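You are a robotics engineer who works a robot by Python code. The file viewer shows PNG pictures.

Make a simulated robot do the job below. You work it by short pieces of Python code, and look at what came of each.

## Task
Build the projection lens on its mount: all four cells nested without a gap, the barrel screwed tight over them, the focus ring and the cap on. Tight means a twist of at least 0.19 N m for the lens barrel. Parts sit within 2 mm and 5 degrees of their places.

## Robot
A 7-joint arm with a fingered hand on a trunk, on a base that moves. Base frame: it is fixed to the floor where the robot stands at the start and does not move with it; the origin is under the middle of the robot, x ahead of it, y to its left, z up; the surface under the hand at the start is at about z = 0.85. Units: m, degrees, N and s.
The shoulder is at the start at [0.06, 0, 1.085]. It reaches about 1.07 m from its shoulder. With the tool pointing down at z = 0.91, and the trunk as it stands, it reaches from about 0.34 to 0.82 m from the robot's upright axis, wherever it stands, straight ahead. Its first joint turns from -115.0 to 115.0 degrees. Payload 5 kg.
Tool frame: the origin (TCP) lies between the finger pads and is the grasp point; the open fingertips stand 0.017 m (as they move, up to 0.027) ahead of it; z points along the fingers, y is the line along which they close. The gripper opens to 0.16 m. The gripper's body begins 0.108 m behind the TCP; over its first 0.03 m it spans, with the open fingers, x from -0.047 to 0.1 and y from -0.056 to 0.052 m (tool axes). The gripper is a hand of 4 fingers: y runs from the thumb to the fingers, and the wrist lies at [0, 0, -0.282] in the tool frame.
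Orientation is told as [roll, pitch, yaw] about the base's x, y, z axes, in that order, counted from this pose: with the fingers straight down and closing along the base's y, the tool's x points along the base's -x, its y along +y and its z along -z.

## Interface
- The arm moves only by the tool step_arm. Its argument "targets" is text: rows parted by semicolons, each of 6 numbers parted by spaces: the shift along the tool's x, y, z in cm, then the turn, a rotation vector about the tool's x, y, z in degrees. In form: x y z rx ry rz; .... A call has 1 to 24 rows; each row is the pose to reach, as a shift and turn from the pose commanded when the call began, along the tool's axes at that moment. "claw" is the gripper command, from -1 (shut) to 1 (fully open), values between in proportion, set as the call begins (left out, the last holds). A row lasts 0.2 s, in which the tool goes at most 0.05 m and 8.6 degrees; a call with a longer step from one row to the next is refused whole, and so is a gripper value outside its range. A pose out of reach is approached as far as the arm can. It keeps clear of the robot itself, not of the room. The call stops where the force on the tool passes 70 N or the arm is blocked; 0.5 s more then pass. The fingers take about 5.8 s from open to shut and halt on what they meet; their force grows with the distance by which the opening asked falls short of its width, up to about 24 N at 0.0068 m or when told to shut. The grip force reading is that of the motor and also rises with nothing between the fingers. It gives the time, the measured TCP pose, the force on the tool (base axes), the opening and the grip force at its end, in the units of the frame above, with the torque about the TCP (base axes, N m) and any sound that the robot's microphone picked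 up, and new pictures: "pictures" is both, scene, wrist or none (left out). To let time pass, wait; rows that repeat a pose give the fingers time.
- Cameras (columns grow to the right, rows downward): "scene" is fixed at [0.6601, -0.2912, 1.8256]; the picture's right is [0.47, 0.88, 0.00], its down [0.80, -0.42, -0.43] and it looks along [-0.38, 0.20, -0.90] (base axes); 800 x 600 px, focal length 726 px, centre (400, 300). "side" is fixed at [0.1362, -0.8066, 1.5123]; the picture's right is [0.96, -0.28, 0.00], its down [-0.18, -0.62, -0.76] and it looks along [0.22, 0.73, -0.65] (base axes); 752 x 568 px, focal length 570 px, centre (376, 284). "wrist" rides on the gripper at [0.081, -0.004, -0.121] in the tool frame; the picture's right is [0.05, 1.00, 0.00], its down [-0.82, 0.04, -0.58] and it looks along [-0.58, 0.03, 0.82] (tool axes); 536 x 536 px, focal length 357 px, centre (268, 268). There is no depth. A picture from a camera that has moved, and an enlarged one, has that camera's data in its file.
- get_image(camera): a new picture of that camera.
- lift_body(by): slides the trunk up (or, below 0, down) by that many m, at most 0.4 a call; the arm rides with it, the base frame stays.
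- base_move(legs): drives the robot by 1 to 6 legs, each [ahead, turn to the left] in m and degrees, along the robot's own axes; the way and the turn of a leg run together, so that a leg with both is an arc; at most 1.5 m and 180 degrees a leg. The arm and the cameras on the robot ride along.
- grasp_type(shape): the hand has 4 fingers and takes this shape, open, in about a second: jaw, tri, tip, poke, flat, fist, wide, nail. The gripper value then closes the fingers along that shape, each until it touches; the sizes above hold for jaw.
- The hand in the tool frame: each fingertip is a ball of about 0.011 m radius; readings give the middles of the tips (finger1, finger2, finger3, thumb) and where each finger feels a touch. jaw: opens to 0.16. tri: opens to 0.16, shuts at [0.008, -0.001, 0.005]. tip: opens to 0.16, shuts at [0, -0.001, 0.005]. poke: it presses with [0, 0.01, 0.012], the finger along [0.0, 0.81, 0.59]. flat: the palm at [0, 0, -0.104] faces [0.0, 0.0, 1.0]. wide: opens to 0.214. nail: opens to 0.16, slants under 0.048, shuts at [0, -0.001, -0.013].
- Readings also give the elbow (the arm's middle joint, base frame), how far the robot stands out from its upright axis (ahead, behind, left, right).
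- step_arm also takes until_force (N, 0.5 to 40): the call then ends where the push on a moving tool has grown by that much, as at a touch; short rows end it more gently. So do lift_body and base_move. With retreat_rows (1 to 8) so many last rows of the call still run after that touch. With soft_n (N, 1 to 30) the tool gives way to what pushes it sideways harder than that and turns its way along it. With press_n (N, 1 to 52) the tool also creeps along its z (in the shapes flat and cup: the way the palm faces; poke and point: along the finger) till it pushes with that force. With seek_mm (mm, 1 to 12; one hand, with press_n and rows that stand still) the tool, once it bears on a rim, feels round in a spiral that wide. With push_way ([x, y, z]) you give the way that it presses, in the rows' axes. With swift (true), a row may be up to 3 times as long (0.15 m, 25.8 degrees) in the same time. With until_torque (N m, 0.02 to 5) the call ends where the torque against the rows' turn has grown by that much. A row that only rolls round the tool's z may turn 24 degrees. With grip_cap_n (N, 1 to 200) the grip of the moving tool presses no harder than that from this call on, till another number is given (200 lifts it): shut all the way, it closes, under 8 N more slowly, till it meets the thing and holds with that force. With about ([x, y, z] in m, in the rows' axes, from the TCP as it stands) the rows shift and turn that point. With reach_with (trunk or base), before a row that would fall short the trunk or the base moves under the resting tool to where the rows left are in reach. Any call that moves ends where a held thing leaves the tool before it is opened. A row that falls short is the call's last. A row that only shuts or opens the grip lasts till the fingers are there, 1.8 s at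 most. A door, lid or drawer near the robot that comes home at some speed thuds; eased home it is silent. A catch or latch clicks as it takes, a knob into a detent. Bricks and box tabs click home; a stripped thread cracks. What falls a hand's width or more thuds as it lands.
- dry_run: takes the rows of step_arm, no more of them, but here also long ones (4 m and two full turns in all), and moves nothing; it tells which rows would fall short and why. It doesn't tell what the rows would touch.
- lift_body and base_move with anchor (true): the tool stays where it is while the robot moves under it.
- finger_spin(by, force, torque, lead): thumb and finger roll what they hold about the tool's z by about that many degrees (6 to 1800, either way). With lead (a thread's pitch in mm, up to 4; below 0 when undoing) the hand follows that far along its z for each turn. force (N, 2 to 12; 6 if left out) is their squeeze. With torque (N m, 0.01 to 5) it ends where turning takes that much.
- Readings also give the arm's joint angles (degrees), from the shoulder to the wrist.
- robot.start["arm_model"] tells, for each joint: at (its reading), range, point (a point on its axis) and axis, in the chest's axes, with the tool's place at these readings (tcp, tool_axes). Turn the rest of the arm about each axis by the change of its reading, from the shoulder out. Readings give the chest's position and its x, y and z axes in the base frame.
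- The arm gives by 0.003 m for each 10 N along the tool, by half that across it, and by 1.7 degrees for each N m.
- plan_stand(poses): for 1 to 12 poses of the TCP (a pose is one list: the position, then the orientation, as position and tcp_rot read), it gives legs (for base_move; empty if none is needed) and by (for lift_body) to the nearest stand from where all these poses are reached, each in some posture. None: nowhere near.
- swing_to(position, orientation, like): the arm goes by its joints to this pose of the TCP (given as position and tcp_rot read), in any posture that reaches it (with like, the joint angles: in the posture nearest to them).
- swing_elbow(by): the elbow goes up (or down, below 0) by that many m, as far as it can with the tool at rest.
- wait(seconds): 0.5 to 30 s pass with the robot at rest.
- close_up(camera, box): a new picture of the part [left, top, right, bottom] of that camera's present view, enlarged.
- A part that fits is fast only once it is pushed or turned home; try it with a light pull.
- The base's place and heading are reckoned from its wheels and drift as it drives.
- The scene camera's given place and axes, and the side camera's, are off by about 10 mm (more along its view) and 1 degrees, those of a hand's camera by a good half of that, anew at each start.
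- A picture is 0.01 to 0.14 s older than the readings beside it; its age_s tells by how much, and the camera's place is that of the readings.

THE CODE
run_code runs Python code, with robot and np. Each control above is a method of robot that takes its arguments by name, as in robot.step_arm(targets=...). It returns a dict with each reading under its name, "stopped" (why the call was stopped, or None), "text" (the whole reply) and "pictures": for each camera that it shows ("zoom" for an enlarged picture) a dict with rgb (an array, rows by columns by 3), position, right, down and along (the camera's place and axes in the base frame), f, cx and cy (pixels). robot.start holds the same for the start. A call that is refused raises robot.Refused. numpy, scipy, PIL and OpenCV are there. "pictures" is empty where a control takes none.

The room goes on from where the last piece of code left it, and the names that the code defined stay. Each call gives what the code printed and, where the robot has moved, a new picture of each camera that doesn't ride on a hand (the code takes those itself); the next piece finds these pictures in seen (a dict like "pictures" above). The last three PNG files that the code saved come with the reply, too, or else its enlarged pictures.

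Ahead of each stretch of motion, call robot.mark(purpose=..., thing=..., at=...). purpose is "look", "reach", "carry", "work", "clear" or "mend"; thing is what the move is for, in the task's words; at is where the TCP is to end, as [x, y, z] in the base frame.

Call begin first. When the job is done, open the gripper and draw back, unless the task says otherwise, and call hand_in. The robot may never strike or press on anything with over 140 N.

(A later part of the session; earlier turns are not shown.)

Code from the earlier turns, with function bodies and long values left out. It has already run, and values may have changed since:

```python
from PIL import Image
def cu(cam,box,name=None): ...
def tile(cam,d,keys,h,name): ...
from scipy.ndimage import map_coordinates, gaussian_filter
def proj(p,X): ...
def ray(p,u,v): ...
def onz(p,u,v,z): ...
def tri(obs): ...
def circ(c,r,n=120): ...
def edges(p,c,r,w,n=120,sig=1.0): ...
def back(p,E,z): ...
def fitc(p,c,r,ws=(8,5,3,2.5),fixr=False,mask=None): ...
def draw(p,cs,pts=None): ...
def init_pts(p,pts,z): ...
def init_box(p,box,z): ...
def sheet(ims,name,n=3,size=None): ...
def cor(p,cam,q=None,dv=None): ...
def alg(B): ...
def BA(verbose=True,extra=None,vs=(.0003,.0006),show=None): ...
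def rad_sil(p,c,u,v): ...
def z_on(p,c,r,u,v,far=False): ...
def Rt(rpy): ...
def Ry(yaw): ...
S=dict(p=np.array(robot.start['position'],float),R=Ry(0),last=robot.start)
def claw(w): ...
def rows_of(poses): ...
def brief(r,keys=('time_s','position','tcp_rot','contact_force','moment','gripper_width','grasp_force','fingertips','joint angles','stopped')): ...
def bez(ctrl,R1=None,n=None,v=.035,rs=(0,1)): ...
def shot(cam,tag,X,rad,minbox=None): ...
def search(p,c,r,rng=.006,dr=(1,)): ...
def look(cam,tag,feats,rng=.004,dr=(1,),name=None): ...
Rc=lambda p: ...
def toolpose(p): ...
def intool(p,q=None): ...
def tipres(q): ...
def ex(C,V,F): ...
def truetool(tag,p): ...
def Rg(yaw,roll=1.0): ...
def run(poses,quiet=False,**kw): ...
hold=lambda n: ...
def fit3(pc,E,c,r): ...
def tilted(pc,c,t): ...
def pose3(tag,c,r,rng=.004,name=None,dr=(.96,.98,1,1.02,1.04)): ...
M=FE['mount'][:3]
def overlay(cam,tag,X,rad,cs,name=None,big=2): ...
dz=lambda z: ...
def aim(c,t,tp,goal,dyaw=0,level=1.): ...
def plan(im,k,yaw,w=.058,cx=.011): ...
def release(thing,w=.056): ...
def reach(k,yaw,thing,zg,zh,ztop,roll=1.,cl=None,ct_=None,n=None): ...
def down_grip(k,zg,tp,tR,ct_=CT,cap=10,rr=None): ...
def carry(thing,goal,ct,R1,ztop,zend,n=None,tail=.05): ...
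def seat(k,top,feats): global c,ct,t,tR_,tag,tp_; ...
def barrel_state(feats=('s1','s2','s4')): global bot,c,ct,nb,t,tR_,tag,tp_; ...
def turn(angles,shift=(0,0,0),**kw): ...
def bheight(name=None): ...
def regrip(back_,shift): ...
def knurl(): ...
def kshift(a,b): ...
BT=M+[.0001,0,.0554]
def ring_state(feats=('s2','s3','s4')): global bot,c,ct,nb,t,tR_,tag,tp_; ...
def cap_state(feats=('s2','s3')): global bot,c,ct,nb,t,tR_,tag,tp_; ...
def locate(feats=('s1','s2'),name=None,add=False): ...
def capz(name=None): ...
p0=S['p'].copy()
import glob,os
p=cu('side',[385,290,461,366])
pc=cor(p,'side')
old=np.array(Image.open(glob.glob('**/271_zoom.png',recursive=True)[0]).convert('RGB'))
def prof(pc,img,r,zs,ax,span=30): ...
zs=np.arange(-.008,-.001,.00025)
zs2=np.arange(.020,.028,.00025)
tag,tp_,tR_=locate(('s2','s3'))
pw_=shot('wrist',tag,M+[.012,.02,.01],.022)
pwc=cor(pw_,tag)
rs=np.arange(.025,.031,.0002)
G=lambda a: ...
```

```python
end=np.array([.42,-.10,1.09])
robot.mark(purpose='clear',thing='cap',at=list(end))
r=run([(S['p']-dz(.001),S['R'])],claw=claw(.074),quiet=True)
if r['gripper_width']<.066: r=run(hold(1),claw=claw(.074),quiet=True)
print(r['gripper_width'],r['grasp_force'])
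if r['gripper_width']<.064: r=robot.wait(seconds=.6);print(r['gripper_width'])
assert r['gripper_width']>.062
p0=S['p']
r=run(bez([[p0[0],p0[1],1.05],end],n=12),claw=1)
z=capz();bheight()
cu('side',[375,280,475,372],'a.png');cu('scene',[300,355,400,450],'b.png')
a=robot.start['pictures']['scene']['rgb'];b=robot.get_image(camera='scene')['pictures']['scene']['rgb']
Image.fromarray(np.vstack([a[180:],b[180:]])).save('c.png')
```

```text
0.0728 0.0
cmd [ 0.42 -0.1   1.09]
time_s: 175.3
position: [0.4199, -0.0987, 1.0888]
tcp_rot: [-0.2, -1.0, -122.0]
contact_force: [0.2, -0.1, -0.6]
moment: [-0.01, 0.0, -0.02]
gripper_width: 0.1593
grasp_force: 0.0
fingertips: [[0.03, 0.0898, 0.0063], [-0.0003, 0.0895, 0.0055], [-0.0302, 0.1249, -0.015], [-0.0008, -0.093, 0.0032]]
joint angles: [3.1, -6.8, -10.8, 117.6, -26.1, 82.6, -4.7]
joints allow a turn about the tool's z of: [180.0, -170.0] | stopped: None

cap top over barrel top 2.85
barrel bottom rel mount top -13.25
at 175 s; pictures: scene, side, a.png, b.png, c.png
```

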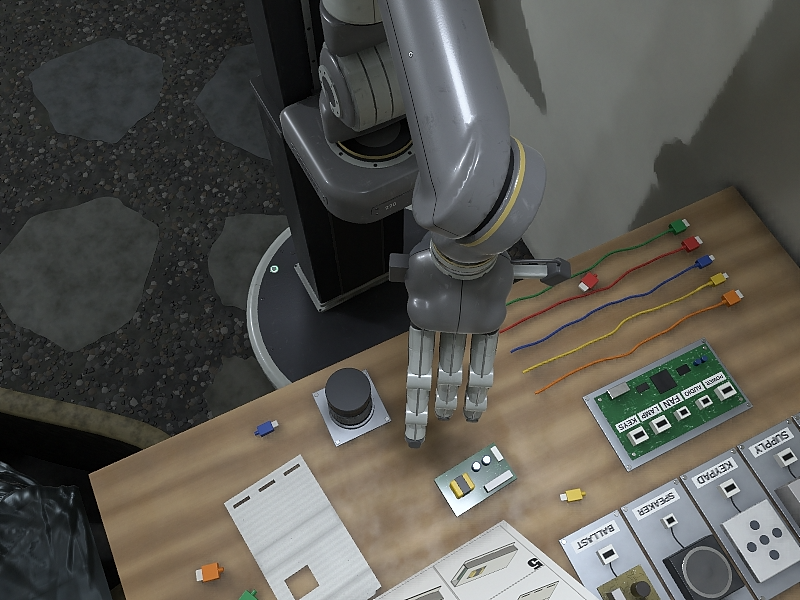

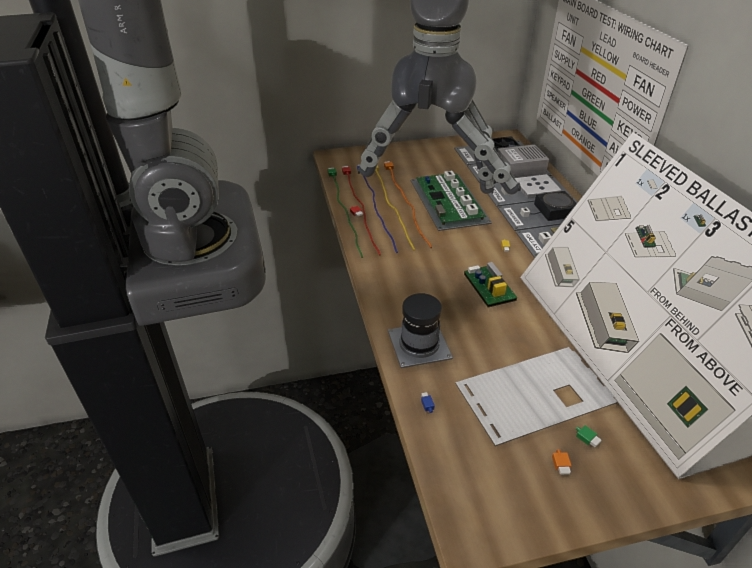

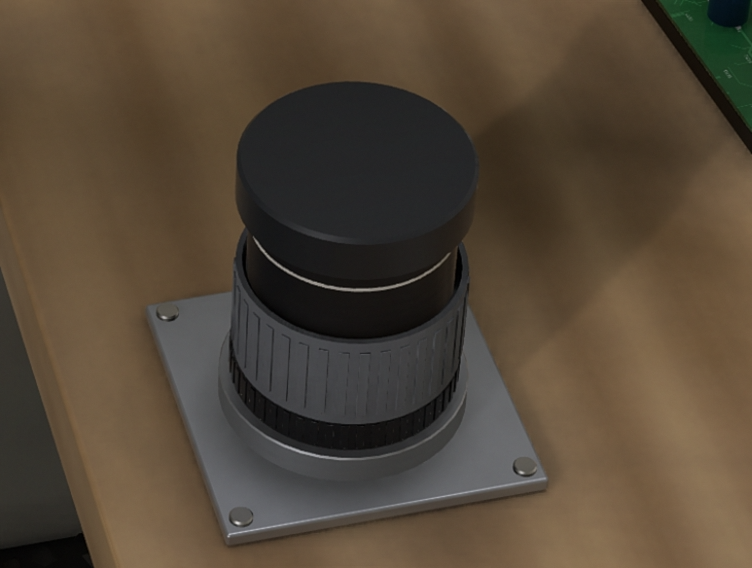

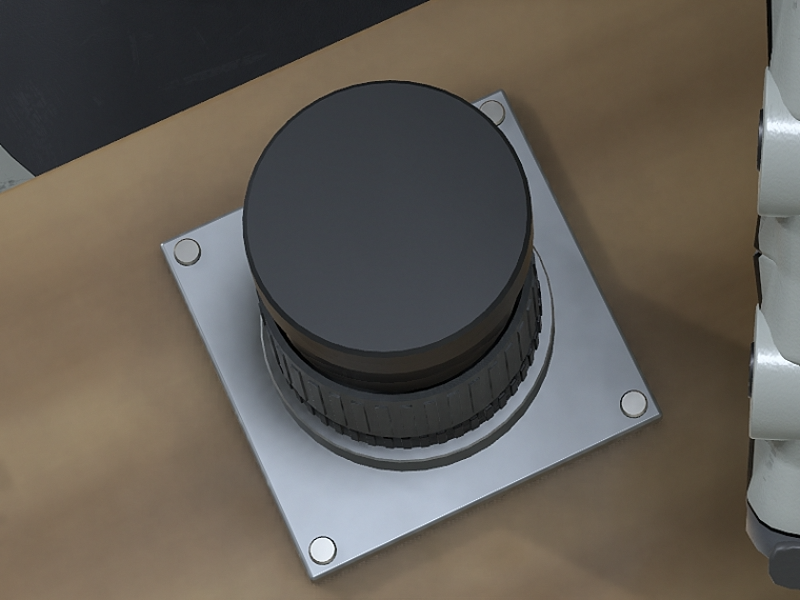

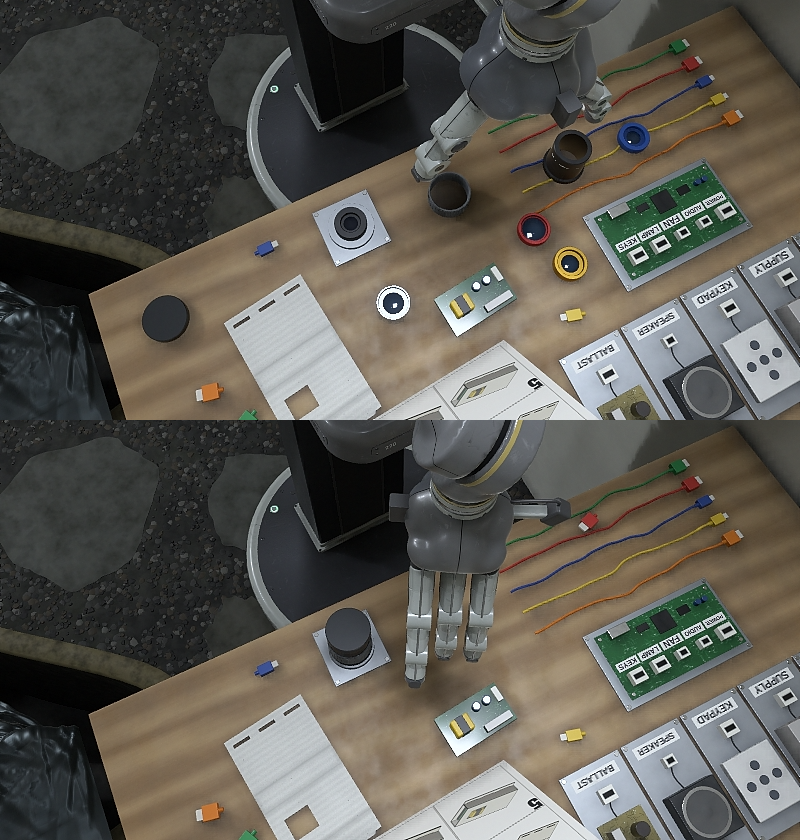

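Request:
hand_in()

```text
Handed in.
```

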